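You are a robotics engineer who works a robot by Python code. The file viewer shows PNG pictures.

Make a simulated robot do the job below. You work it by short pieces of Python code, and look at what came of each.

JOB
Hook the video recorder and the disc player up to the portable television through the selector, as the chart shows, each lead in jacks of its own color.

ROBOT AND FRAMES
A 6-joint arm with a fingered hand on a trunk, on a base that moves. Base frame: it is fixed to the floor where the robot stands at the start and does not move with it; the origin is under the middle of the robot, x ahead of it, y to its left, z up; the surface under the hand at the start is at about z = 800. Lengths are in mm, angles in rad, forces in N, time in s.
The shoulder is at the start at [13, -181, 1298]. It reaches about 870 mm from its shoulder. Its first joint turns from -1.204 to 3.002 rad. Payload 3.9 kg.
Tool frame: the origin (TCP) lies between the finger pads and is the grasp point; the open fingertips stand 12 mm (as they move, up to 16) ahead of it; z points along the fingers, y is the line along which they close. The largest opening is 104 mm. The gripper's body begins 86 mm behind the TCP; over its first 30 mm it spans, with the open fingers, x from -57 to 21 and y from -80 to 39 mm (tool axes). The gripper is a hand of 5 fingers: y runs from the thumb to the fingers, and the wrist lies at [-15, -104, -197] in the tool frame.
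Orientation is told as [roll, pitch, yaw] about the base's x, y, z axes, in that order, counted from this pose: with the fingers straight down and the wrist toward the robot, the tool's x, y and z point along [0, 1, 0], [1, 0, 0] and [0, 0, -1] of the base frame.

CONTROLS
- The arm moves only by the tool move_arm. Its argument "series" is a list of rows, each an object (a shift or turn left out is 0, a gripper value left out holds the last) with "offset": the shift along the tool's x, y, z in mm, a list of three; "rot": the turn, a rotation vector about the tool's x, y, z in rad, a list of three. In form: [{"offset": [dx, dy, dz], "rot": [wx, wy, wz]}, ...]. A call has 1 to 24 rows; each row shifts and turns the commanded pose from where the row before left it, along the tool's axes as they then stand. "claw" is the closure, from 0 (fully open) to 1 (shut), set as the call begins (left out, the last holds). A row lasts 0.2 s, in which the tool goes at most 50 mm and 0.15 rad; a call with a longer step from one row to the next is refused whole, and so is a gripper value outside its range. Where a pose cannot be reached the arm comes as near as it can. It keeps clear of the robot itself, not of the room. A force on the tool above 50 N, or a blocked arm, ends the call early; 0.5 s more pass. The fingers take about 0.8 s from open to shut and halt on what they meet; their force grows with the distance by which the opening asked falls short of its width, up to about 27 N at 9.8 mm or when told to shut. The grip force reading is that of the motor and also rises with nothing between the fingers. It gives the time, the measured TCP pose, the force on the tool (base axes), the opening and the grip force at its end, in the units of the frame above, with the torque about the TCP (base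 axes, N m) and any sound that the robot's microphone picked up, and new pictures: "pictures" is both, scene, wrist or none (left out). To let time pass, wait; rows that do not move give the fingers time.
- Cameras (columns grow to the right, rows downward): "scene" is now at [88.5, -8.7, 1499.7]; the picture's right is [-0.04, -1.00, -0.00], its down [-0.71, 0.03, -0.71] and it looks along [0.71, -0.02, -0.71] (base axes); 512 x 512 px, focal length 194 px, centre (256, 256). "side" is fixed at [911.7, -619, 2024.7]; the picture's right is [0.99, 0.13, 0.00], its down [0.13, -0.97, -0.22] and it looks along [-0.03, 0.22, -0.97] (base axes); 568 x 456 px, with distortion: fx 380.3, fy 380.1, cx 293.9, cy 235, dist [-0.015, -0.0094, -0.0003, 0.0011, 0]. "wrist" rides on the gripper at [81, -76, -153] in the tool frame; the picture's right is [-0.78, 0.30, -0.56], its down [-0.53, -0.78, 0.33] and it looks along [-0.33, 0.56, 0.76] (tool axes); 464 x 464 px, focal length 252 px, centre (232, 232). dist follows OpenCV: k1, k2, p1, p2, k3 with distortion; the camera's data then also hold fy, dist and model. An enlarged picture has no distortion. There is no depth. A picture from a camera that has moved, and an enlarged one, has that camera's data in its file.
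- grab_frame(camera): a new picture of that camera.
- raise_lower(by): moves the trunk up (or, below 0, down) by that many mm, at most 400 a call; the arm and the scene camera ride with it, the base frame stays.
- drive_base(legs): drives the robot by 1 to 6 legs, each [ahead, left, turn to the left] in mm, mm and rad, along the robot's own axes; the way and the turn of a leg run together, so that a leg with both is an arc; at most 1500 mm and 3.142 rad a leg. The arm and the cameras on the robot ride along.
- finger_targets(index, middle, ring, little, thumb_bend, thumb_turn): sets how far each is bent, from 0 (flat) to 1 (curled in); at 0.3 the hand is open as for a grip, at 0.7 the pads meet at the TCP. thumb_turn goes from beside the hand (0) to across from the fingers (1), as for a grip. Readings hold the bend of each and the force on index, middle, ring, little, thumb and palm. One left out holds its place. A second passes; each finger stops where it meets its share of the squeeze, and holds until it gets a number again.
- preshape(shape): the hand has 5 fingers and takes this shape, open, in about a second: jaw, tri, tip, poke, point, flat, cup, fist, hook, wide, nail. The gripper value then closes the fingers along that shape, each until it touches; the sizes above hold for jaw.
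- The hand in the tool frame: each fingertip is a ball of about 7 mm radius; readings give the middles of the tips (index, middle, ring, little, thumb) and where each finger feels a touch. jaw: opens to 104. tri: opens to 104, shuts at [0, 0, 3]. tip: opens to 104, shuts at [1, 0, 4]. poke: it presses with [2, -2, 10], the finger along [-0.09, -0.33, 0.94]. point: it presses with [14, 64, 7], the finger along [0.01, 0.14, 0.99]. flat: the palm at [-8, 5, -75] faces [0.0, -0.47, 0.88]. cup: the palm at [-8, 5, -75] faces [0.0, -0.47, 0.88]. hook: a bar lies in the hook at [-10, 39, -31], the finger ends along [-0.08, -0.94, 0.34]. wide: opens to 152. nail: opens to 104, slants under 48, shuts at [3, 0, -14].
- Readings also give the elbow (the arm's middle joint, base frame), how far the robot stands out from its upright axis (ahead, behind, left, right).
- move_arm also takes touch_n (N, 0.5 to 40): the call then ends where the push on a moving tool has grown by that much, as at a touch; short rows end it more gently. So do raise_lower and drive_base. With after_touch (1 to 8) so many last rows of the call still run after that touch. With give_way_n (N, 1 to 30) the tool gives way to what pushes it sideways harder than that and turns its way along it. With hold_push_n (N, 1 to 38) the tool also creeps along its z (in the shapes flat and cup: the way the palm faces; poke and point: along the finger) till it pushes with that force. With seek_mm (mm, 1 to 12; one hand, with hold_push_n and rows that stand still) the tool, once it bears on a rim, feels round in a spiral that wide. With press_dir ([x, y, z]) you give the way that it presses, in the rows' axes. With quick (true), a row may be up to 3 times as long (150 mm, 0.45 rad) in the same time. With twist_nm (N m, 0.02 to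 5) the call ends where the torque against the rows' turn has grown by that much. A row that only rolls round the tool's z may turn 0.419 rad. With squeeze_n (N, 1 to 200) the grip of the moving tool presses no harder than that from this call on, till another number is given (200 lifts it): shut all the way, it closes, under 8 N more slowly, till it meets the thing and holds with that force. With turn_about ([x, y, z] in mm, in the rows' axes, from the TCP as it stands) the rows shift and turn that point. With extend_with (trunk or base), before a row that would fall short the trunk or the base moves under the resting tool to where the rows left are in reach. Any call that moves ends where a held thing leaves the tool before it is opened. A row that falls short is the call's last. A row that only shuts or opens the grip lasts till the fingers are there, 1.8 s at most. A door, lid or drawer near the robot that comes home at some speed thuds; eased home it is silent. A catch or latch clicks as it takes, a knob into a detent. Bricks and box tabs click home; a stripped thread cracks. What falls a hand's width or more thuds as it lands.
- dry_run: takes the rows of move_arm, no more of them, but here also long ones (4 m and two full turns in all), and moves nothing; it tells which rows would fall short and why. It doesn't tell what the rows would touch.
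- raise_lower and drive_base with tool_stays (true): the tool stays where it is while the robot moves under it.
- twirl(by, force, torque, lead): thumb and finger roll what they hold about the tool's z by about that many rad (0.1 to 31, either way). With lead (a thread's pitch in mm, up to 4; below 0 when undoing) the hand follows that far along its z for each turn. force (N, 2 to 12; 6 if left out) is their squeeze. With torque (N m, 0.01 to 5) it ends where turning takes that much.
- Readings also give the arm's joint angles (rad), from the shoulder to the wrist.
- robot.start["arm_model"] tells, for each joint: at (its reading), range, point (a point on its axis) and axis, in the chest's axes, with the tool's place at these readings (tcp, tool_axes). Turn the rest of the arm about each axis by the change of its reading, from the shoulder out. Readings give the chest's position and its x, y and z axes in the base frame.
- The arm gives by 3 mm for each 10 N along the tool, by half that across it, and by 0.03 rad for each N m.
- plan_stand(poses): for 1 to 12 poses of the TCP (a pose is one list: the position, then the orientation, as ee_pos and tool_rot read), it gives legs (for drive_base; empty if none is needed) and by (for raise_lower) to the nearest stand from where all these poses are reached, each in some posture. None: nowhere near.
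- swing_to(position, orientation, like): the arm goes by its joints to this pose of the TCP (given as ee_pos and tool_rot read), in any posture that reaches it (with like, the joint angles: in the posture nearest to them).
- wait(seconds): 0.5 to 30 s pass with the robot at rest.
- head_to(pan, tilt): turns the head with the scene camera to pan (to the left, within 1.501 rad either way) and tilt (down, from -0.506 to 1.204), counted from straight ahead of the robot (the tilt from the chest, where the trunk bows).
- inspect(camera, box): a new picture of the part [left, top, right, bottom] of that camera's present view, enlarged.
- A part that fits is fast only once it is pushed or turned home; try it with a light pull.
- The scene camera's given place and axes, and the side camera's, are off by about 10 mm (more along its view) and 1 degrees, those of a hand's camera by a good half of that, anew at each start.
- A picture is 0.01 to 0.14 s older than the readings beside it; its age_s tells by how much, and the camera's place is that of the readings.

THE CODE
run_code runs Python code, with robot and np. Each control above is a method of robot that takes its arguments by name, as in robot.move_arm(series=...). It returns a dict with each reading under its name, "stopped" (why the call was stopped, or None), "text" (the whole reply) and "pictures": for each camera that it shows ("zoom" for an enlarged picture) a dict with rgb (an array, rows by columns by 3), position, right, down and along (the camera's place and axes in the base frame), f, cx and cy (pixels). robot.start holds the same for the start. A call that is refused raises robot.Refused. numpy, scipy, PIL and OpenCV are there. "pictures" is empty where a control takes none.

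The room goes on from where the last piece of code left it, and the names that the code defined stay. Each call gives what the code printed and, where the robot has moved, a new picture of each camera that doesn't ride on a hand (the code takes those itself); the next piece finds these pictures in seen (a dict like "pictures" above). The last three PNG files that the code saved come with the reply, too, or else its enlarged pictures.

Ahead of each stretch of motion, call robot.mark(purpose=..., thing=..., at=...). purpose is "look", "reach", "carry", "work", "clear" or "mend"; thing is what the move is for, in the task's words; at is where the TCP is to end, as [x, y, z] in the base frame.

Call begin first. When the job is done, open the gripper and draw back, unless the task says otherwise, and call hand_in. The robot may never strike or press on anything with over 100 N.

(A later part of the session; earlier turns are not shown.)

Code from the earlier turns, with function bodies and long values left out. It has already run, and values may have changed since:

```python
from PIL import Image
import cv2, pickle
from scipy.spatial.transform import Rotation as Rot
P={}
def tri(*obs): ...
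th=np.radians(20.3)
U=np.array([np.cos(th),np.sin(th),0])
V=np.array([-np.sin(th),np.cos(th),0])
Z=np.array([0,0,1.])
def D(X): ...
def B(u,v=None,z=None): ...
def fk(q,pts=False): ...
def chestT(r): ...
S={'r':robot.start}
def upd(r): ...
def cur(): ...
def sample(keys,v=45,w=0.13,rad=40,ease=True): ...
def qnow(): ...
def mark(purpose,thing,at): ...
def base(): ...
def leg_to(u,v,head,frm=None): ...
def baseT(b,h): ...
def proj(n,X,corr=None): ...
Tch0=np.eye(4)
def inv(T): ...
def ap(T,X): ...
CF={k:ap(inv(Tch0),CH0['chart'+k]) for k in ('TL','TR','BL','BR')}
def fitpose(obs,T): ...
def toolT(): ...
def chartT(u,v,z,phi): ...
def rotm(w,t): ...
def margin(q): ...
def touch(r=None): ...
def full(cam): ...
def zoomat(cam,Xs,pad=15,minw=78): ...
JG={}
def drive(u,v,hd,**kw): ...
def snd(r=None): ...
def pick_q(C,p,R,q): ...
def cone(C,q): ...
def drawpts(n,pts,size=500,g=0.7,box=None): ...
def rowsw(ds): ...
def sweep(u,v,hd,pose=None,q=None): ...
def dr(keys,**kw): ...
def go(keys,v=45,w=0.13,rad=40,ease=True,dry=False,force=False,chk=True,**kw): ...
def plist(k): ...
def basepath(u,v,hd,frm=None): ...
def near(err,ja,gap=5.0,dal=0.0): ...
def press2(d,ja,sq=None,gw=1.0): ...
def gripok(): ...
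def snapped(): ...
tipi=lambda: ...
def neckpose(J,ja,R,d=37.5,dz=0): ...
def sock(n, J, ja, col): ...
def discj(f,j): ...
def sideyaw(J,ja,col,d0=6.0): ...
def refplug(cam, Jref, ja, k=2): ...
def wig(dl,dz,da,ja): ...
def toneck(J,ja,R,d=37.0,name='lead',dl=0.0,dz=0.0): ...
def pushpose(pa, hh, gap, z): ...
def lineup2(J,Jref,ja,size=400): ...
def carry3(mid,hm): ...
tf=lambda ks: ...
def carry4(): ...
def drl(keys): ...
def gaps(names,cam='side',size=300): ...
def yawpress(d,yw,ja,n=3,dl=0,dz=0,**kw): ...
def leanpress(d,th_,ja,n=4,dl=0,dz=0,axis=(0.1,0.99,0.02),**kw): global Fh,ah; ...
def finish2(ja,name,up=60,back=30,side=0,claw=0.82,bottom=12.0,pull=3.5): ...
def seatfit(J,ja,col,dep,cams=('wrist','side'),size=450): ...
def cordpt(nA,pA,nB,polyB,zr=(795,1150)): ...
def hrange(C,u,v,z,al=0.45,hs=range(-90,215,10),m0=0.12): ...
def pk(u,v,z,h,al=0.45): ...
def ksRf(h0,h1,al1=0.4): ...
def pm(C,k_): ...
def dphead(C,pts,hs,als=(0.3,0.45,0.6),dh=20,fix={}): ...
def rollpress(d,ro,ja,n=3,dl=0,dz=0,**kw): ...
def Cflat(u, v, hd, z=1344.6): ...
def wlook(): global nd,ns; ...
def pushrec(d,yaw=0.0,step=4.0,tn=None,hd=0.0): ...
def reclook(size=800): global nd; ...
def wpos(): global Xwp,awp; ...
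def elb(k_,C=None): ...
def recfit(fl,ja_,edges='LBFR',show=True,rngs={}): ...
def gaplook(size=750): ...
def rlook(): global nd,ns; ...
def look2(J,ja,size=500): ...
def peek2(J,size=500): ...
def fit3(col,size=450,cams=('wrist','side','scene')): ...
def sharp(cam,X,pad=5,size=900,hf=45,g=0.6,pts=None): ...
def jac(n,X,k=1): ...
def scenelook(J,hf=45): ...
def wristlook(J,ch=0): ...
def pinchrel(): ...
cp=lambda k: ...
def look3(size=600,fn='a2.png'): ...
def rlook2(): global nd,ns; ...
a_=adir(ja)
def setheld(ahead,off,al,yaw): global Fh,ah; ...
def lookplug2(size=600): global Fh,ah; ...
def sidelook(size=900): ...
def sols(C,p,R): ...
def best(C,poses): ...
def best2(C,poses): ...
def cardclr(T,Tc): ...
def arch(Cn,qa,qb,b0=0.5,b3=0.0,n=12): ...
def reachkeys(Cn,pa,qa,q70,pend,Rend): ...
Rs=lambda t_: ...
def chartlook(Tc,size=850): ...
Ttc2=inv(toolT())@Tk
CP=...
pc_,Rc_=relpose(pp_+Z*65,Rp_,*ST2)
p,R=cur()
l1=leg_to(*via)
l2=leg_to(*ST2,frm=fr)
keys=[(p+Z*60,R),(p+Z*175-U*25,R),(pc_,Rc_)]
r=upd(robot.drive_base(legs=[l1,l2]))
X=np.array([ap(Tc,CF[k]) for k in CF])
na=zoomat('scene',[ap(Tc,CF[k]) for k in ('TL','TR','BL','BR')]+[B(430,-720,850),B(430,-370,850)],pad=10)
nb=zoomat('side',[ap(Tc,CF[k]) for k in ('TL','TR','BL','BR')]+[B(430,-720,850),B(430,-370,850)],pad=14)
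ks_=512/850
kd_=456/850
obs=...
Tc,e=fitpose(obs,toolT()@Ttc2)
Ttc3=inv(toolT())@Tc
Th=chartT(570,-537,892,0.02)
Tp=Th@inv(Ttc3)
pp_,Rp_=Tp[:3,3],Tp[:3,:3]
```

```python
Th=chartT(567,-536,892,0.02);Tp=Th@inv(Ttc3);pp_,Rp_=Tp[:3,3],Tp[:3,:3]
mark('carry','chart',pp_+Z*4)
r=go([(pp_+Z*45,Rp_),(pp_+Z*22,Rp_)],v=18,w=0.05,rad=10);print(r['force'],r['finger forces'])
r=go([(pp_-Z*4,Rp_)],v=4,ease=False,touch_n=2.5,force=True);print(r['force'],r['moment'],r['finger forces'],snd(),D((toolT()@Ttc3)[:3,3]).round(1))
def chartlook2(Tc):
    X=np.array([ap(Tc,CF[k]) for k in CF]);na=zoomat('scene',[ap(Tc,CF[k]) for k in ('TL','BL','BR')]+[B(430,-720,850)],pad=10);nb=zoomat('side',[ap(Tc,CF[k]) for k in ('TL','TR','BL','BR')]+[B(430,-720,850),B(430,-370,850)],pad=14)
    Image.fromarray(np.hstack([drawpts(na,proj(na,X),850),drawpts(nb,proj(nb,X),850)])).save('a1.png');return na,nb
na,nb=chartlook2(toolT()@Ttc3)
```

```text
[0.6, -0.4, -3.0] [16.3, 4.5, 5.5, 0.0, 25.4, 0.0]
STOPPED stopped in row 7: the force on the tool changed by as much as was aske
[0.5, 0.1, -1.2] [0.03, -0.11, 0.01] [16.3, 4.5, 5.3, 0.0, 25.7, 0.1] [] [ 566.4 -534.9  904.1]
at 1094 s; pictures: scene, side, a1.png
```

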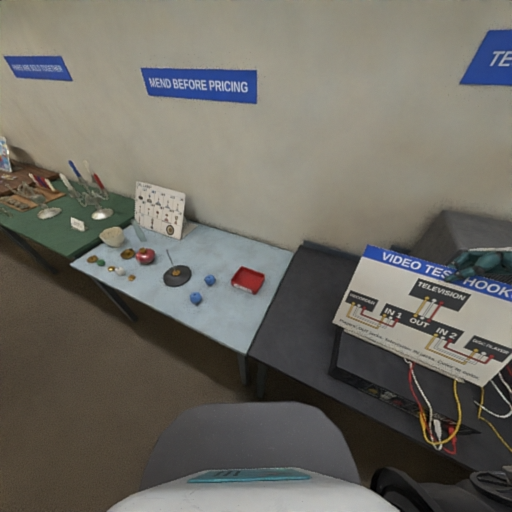

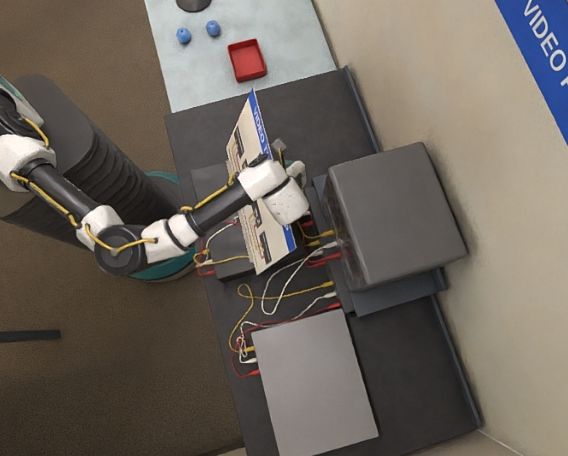

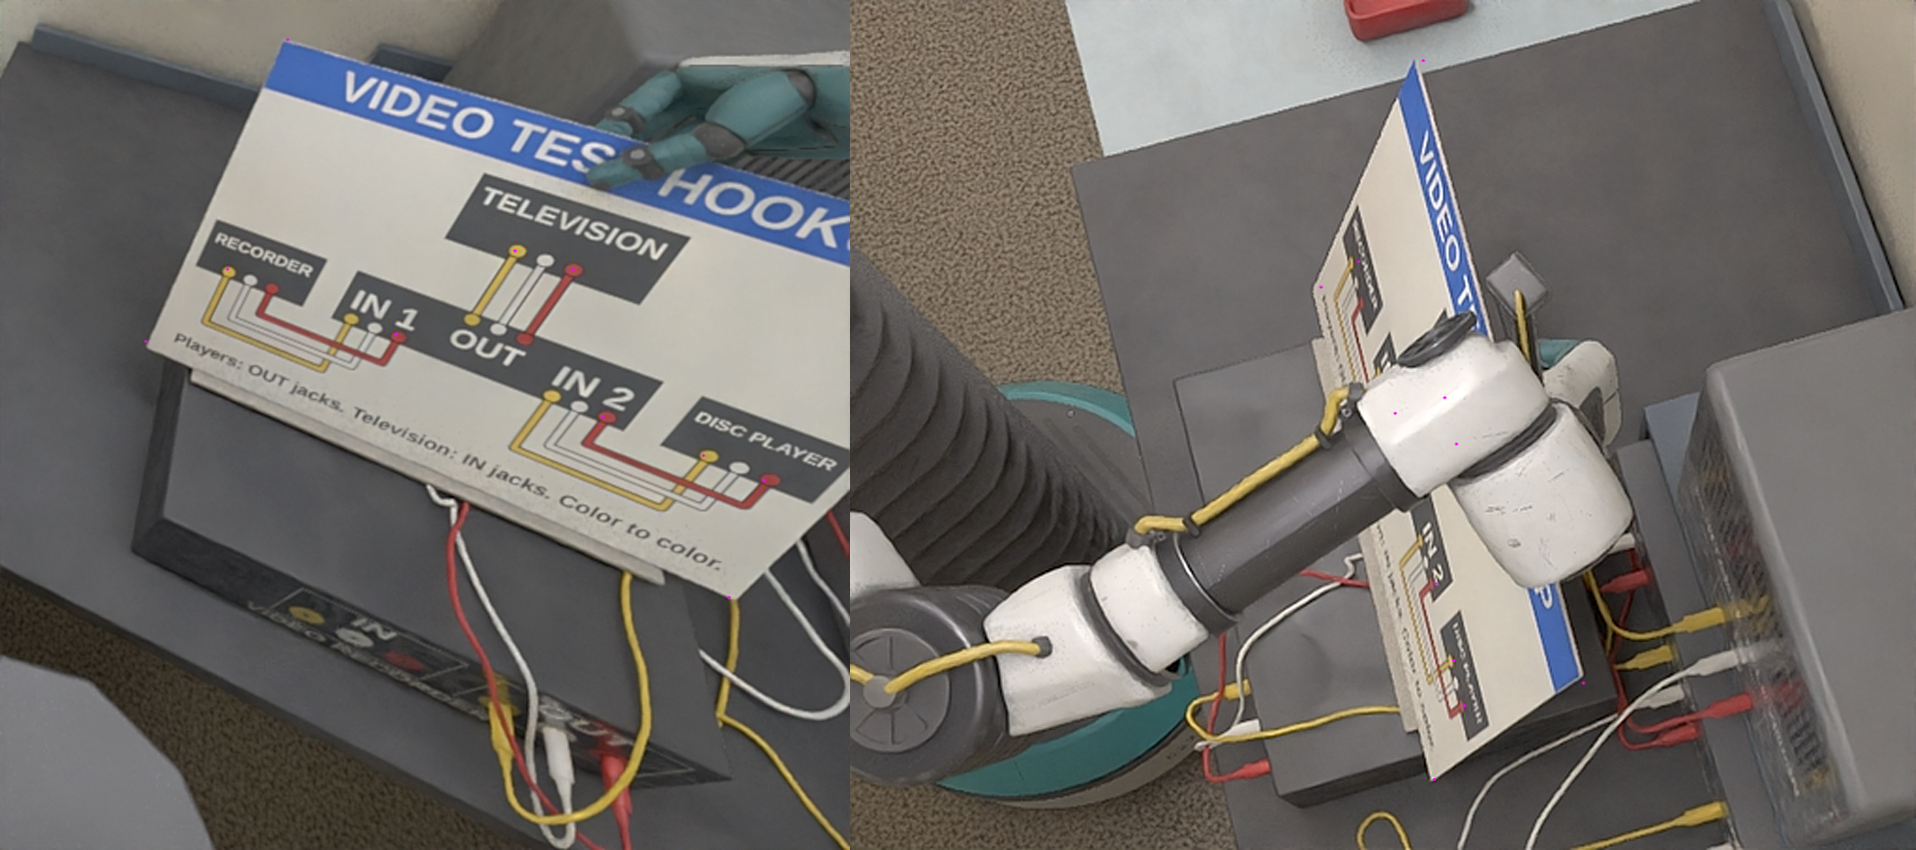

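```python
Tc=toolT()@Ttc3;upc=Tc[:3,:3]@np.array([0,0.378,0.926]);p,R=cur();C=chestT(S['r'])
opts=[]
for name,ks in (('A',[(p+upc*40,R),(p+upc*66+Z*4,R),(p+upc*60+Z*25-U*60-V*15,R),(p+Z*80-U*150-V*90,R)]),('B',[(p+upc*40,R),(p+upc*66+Z*4,R),(p+upc*60+Z*25-U*60,R),(p+Z*80-U*170,R)]),('C',[(p+upc*40,R),(p+upc*66+Z*4,R),(p+upc*60+Z*25-U*60-V*25,R),(p+Z*85-U*130-V*160,R)])):
    q=qnow();m=9;cl=[]
    for p_,R_ in sample([(p,R)]+ks,20,0.13,20):
        q=pick_q(C,p_,R_,q)
        if q is None: m=-1;break
        T=np.eye(4);T[:3,:3]=R_;T[:3,3]=p_;m=min(m,margin(q),2*cone(C,q));cl.append(cardclr(T,Tc)[0])
    print(name,round(m,2),cl,dr(ks));opts.append(ks)
```

```text
A -1 [36, 42, 54, 55, 40, 23] would fall short: row 3, 4, 5, 6, 7 (row 3: the arm can't take that pose from this posture; short by 5.0 mm and 0.0 rad; no clear posture reaches the last pose from here;
B -1 [36, 42, 53, 55, 40, 23] would fall short: row 3, 4, 5, 6, 7 (row 3: the arm can't take that pose from this posture; short by 4.0 mm and 0.0 rad; the last pose is in reach with the trunk moved by
C -1 [36, 43, 54, 54, 37, 20] would fall short: row 4, 5, 6, 7, 8 (row 4: the arm can't take that pose from this posture; short by 43.0 mm and 0.0 rad; no clear posture reaches the last pose from here
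at 1094 s; pictures: scene, side
```

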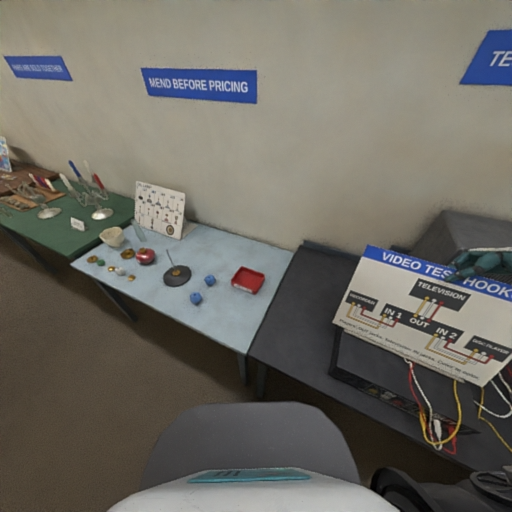

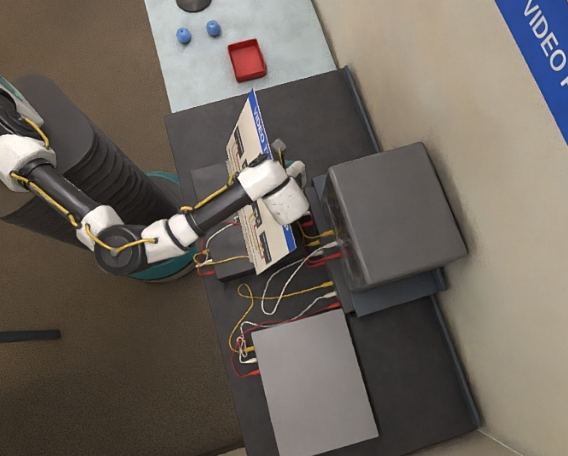

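```python
qa=qnow();qb=np.array([-0.25,0.18,0,1.9,-0.86,-1.38,1.81]);Rs=lambda t_:(C@fk(qa+(qb-qa)*t_))[:3,:3]
def test(ks):
    q=qnow();m=9;cl=[]
    for p_,R_ in sample([(p,R)]+ks,20,0.08,20):
        q=pick_q(C,p_,R_,q)
        if q is None: return -1,cl
        T=np.eye(4);T[:3,:3]=R_;T[:3,3]=p_;m=min(m,margin(q),2*cone(C,q));cl.append(cardclr(T,Tc)[0])
    return round(float(m),2),cl
out=[]
for dv in (0,60,120):
  for t1,t2 in ((0.15,0.4),(0.25,0.6),(0.3,0.8)):
    for z2 in (20,60):
      ks=[(p+upc*40,R),(p+upc*68+Z*6,R),(p+Z*95-U*50+V*dv*0.3,Rs(t1)),(p+Z*z2-U*200+V*dv,Rs(t2))]
      m,cl=test(ks);out.append((m,dv,t1,t2,z2,min(cl) if cl else None,ks))
out.sort(key=lambda x:-x[0])
for o in out[:8]: print(o[:6])
print(dr(out[0][6]))
```

```text
(-1, 0, 0.15, 0.4, 20, 24)
(-1, 0, 0.15, 0.4, 60, 28)
(-1, 0, 0.25, 0.6, 20, 24)
(-1, 0, 0.25, 0.6, 60, 23)
(-1, 0, 0.3, 0.8, 20, 28)
(-1, 0, 0.3, 0.8, 60, 28)
(-1, 60, 0.15, 0.4, 20, 17)
(-1, 60, 0.15, 0.4, 60, 26)
would fall short: row 4, 5, 6, 7, 8, 9 (row 4: the arm can't take that pose from this posture; short by 18.0 mm and 0.052 rad; the last pose is in reach with the trunk mo
at 1094 s; pictures: scene, side
```

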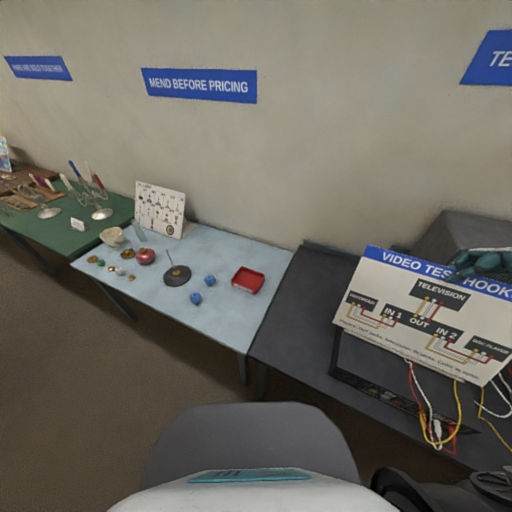

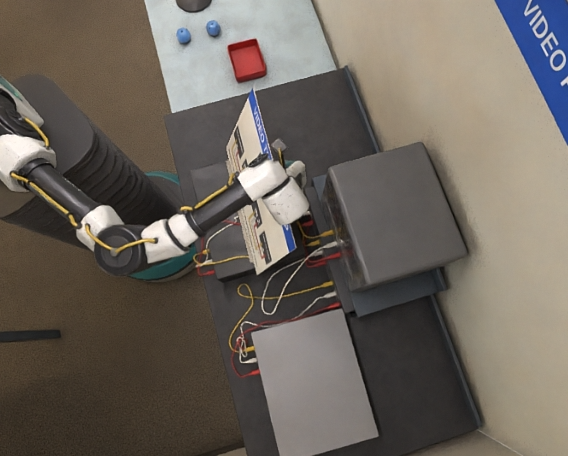

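```python
ks=[(p+upc*38,R),(p+upc*60+Z*10,R),(p+upc*55+Z*35,R)]
T=np.eye(4);T[:3,:3]=R;T[:3,3]=ks[-1][0];print(test(ks),dr(ks),cardclr(T,Tc))
if test(ks)[0]>0 and dr(ks)=='ok':
    mark('clear','chart',ks[-1][0]-U*230)
    r=upd(robot.move_arm(series=rowsw([-Z*1.2,0*Z])));print(r['force'],r['moment'])
    r=upd(robot.move_arm(series=[{}]*3,claw=0.35));print(r['finger_gap'],r['finger forces'],r['force'],snd())
    r=go(ks,v=20,rad=15,force=True);print(touch(),r['force'],snd())
    na,nb=chartlook2(Tc)
```

```text
(0.1, [36, 41, 53, 55, 58, 59]) ok (59, [1, 1, 1, 1, -1], 35)
[-0.3, 0.1, -1.3] [0.0, -0.09, -0.02]
65.6 [0.0, 0.0, 0.0, 0.0, 0.0, 0.0] [-0.5, 0.0, 1.2] []
[] [0.1, 0.1, 0.2] []
at 1099 s; pictures: scene, side, a1.png
```

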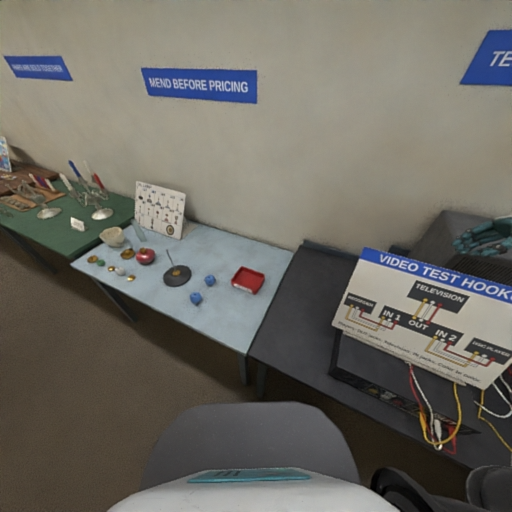

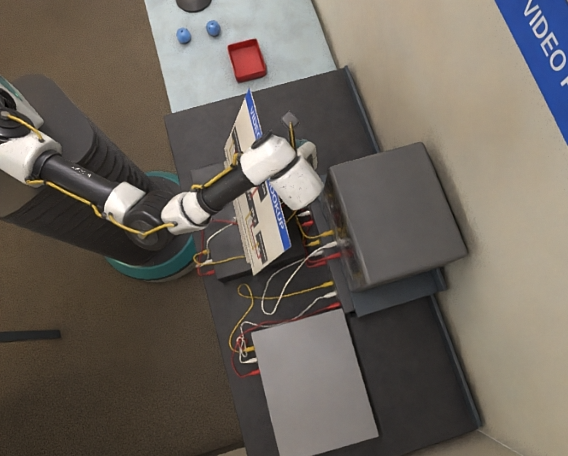

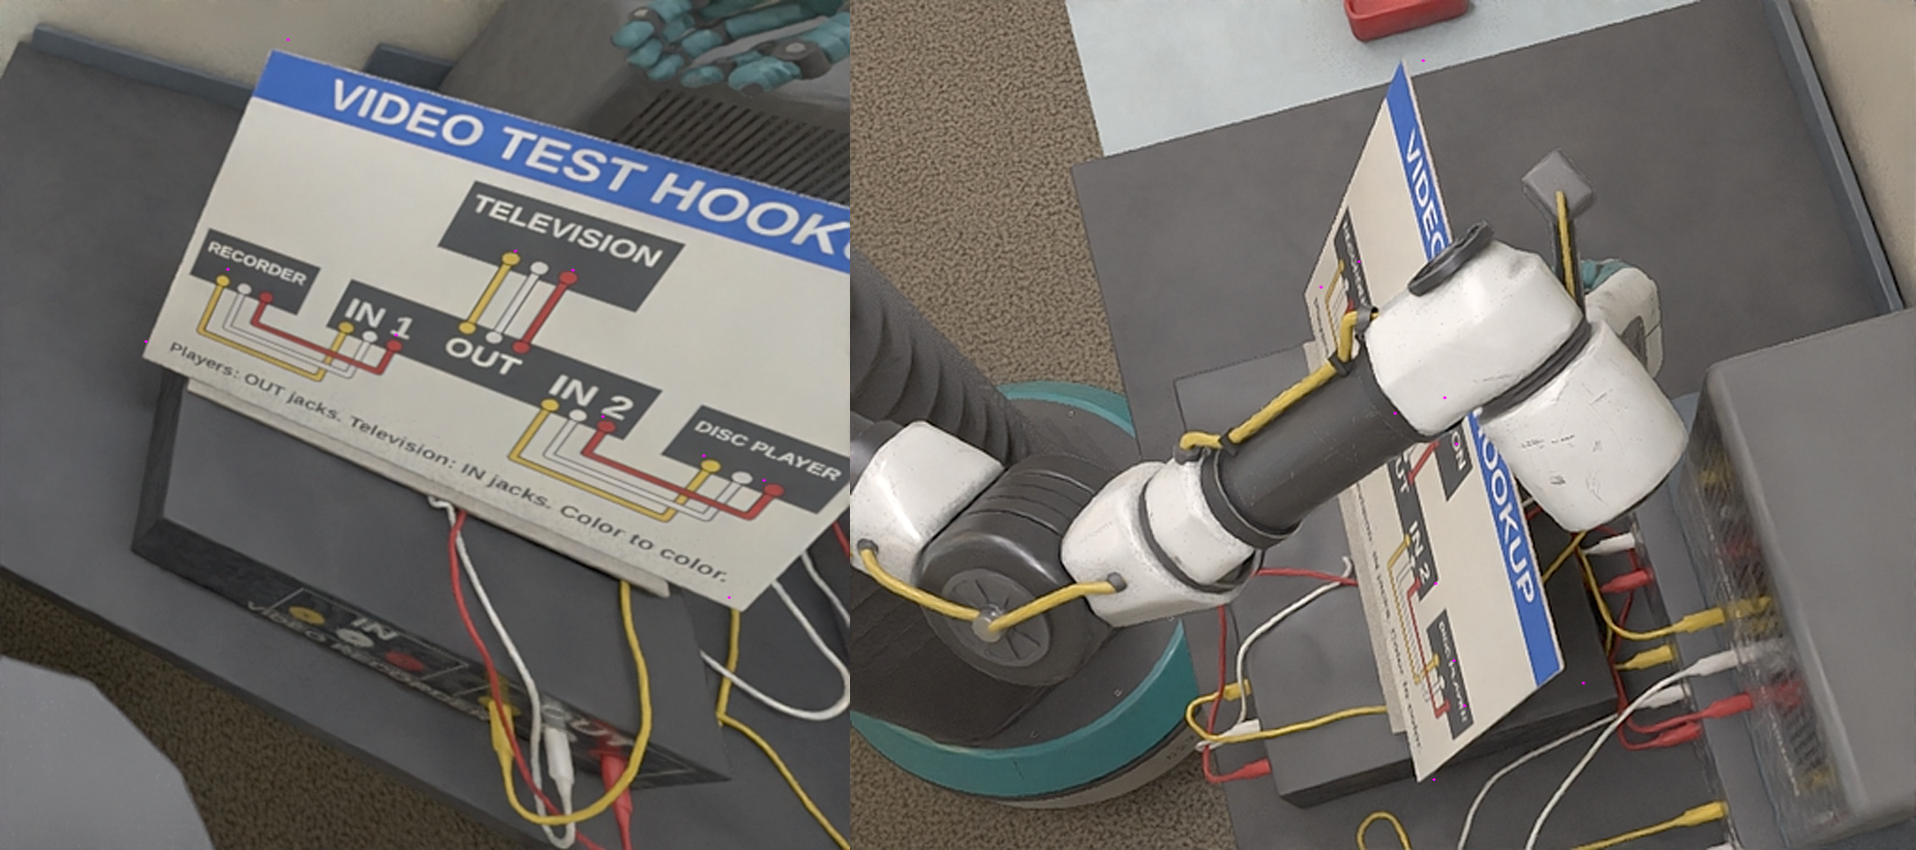

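```python
obs=[(na,a*ks_,b*ks_,CF[n_]) for n_,a,b in [('TL',273,49),('BL',143,357),('BR',741,611),('tvY',511,259),('tvR',568,277),('recY',221,280),('dY',711,465),('dR',773,490),('i1R',394,345),('i2R',607,426)]]+[(nb,(a-850)*kd_,b*kd_,CF[n_]) for n_,a,b in [('TL',1402,61),('BL',1304,293),('BR',1419,781),('TR',1562,671),('dR',1443,708),('i2R',1414,589)]]
Tc2,e=fitpose(obs,Tc);print(e,D(Tc2[:3,3]).round(1),np.degrees(Rot.from_matrix(Tch0[:3,:3].T@Tc2[:3,:3]).as_euler('xyz')).round(1))
print('top edge z',[D(ap(Tc2,CF[k])).round().tolist() for k in ('TL','TR')])
tips=ap(toolT(),np.array(S['r']['fingertips'],float));print([D(x).round().tolist() for x in tips]);print('elbow',D(np.array(S['r']['elbow'])).round())
ST3=(-150,-330,0.25);print(basepath(*ST3),sweep(*ST3))
l=leg_to(*ST3);b,h=base();print(l)
for t_ in np.linspace(0,1,7):
    dh=l[2]*t_;k_=1 if abs(dh)<1e-4 else np.sin(dh/2)/(dh/2);bb=b+rotm(Z,h+dh/2)@np.array([l[0],l[1],0])*t_*k_;Mm=baseT(bb,h+dh)@inv(baseT(*base()));print(D(ap(Mm,cur()[0])).round(),cardclr(Mm@toolT(),Tc2))
```

```text
1.2632809742910964 [ 555.3 -536.9  904.8] [-0.5 -1.2  1.2]
top edge z [[665.0, -319.0, 1177.0], [678.0, -741.0, 1185.0]]
[[726.0, -513.0, 1228.0], [726.0, -525.0, 1217.0], [727.0, -541.0, 1211.0], [731.0, -559.0, 1209.0], [655.0, -539.0, 1260.0]]
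elbow [ 417. -639. 1283.]
(378, 304) (87, ('palm', 'tv'), np.float64(0.0))
[-211.9, 33.0, -0.2797]
[ 694. -530. 1244.] (68, [1, 1, 1, 1, -1], 39)
[ 648. -571. 1244.] (24, [1, 1, 1, 1, -1], 20)
[ 600. -611. 1244.] (17, [-1, -1, -1, -1, -1], 0)
[ 550. -648. 1244.] (49, [-1, -1, -1, -1, -1], -21)
[ 499. -683. 1244.] (100, [-1, -1, -1, -1, -1], -42)
[ 446. -715. 1244.] (151, [-1, -1, -1, -1, -1], -64)
[ 392. -745. 1244.] (202, [-1, -1, -1, -1, -1], -86)
at 1099 s; pictures: none, as the robot has not moved
```

```python
ST3=(-150,-330,0.2);M=baseT(B(ST3[0],ST3[1],0),th+ST3[2])@inv(baseT(*base()))
mark('clear','chart',ap(M,cur()[0]))
r=drive(*ST3);print(snd(),touch(),r['force'],D(cur()[0]).round())
na=zoomat('scene',[B(400,-330,800),B(400,-1150,800),B(800,-400,1200),B(800,-1150,800)],pad=6);nb=zoomat('side',[B(380,-330,800),B(420,-1200,800),B(850,-330,1100),B(850,-1200,800)],pad=6)
Image.fromarray(np.hstack([drawpts(na,[],850),drawpts(nb,[],850)])).save('a1.png')
```

```text
base [-151. -332.] 0.195 None
[] [] [0.5, 0.0, 0.0] [ 365. -773. 1244.]
at 1101 s; pictures: scene, side, a1.png
```

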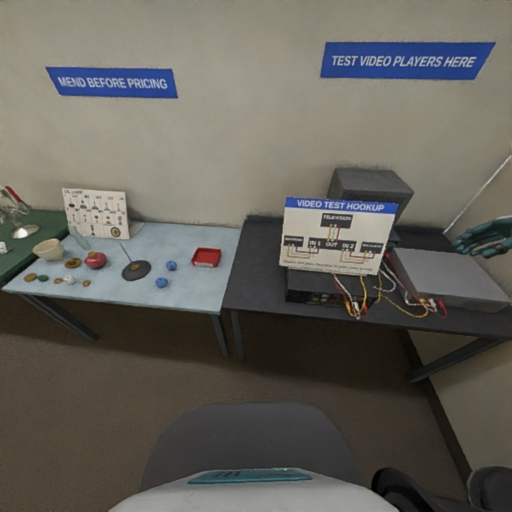

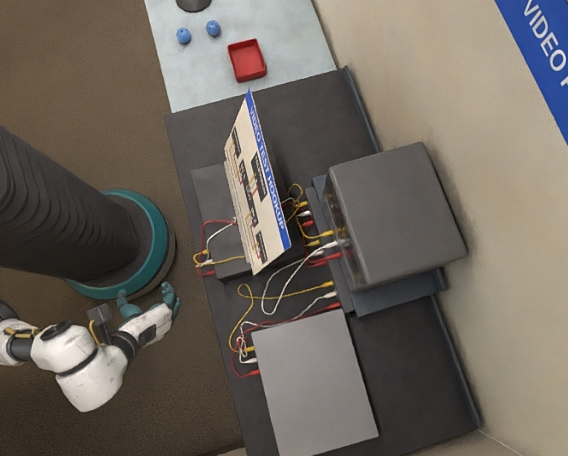

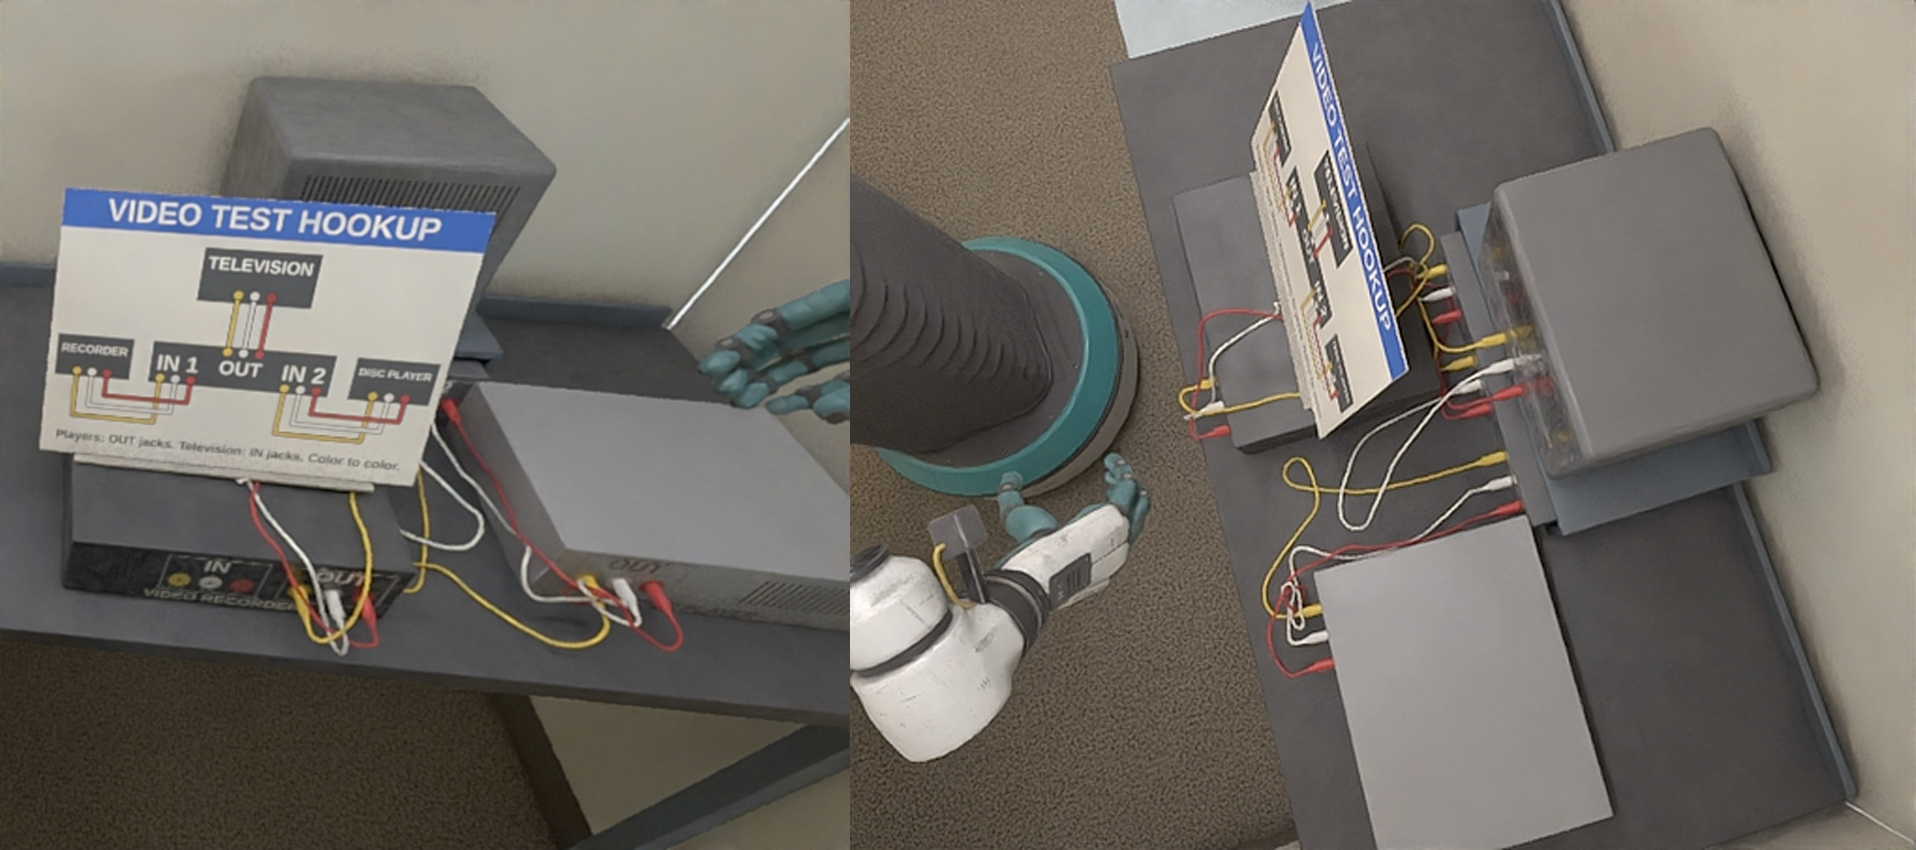

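```python
n0=zoomat('side',[B(560,-540,1000)],pad=70);im0=np.asarray(P[n0]['rgb']).astype(float)
r=upd(robot.wait(seconds=3));print(snd(),r['finger_gap'])
n1=zoomat('side',[B(560,-540,1000)],pad=70);im1=np.asarray(P[n1]['rgb']).astype(float)
g=lambda im:cv2.GaussianBlur(im.mean(2).astype('float32'),(0,0),1);print('drift px',cv2.phaseCorrelate(g(im0)[100:400,180:380],g(im1)[100:400,180:380])[0])
ims=gaps(['i1Y','i1W','i1R','oY','oW','oR','i2Y','i2W','i2R','tvY','tvW','tvR'],'side',220)
row=[np.hstack(ims[:6]),np.hstack(ims[6:])]
za=zoomat('scene',[JG['rW']-a_*15],pad=5);zb=zoomat('scene',[JG['dW']-a_*15],pad=5)
low=np.hstack([drawpts(za,[],660,g=0.6,box=(proj(za,JG['rW']-a_*15),130)),drawpts(zb,[],660,g=0.6,box=(proj(zb,JG['dW']-a_*15),130))])
Image.fromarray(np.vstack(row+[low])).save('a1.png')
st=robot.start['pictures'];print(st.keys())
if 'side' in st:
    s0=np.asarray(st['side']['rgb']);s1=np.asarray(P[full('side')]['rgb'])
    Image.fromarray(np.hstack([cv2.resize(s[0:456,130:500],None,fx=2.3,fy=2.3,interpolation=cv2.INTER_CUBIC) for s in (s0,s1)])).save('a2.png')
```

```text
[] 65.7
drift px (0.019616754222454347, -0.005229380231043024)
dict_keys(['scene', 'wrist', 'side'])
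at 1104 s; pictures: scene, side, a1.png, a2.png
```

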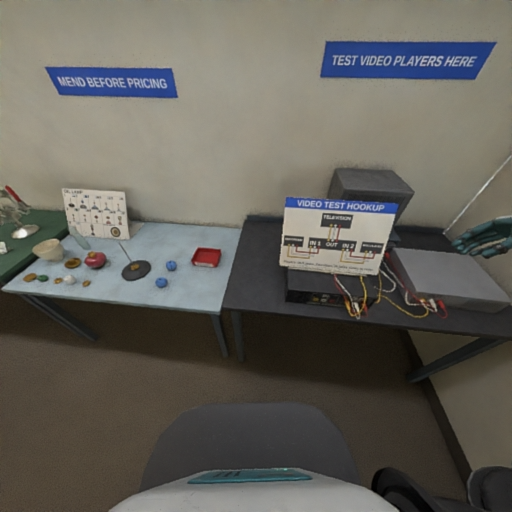

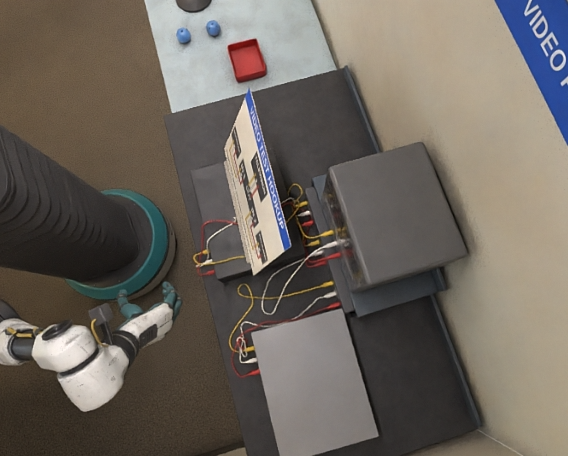

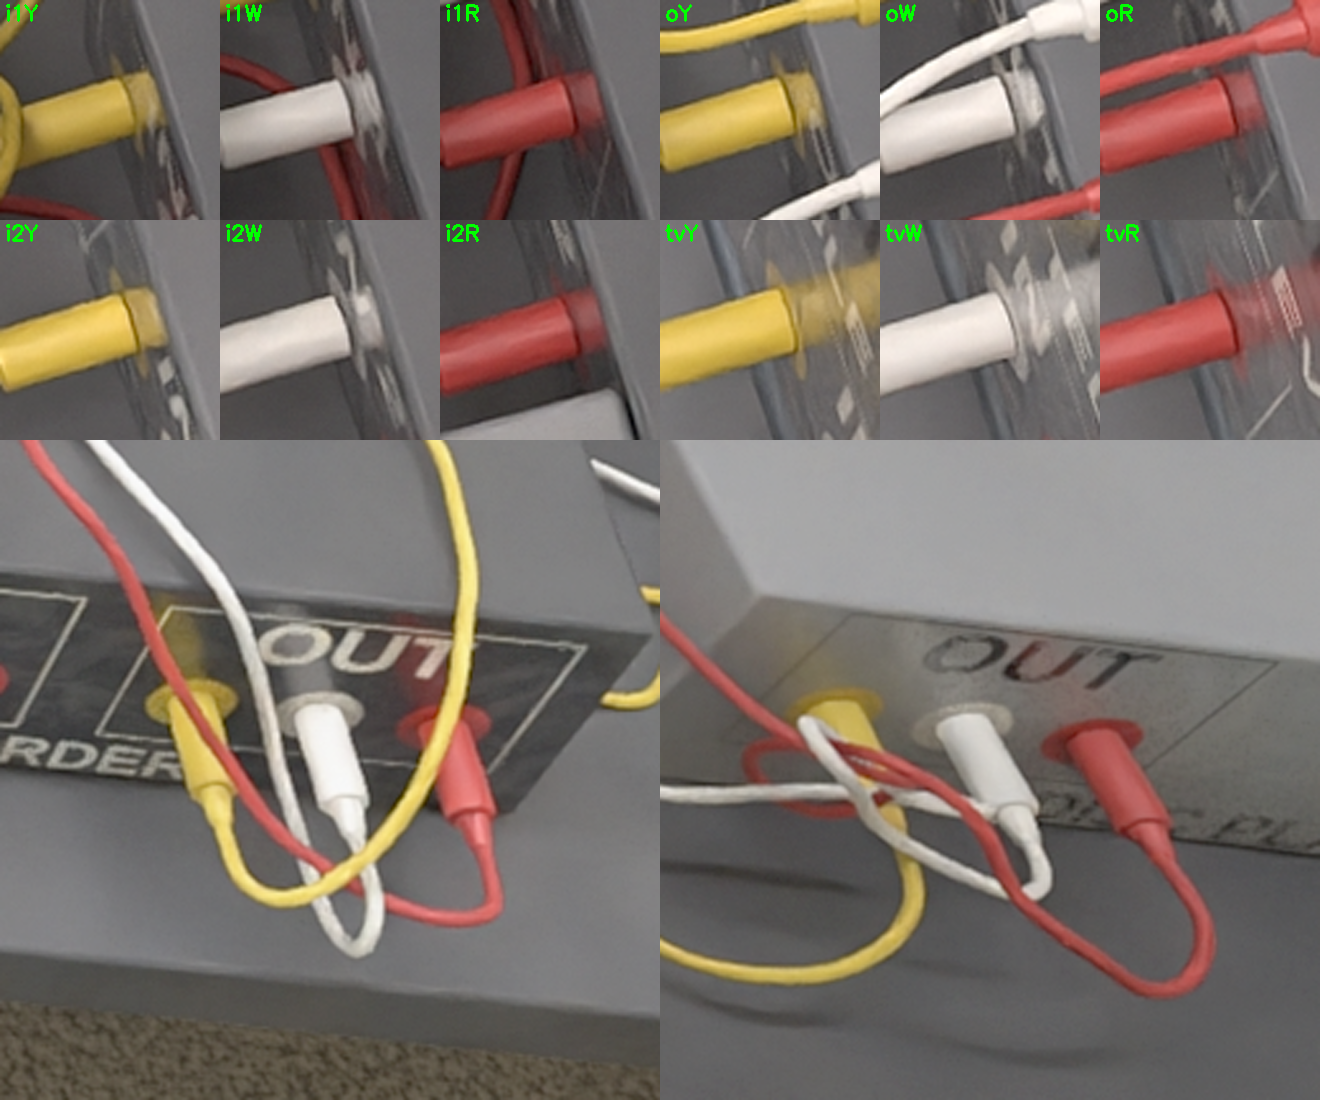

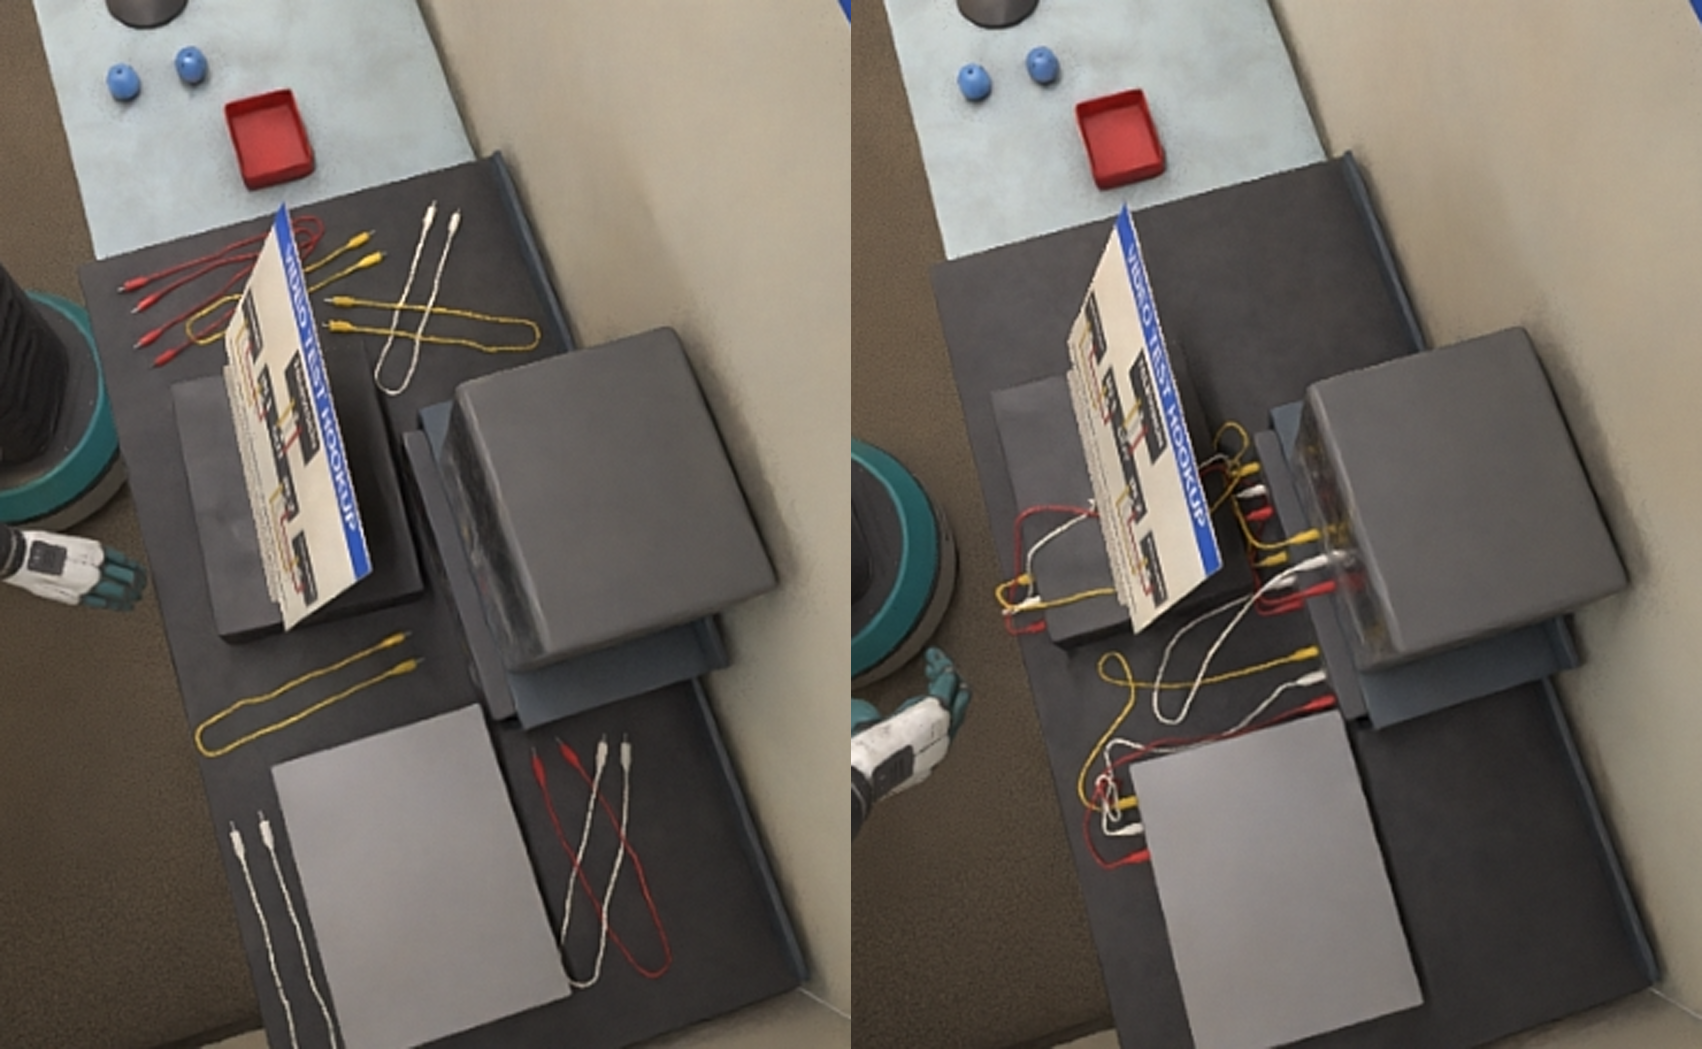

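Request:
hand_in()

```text
Handed in.
```

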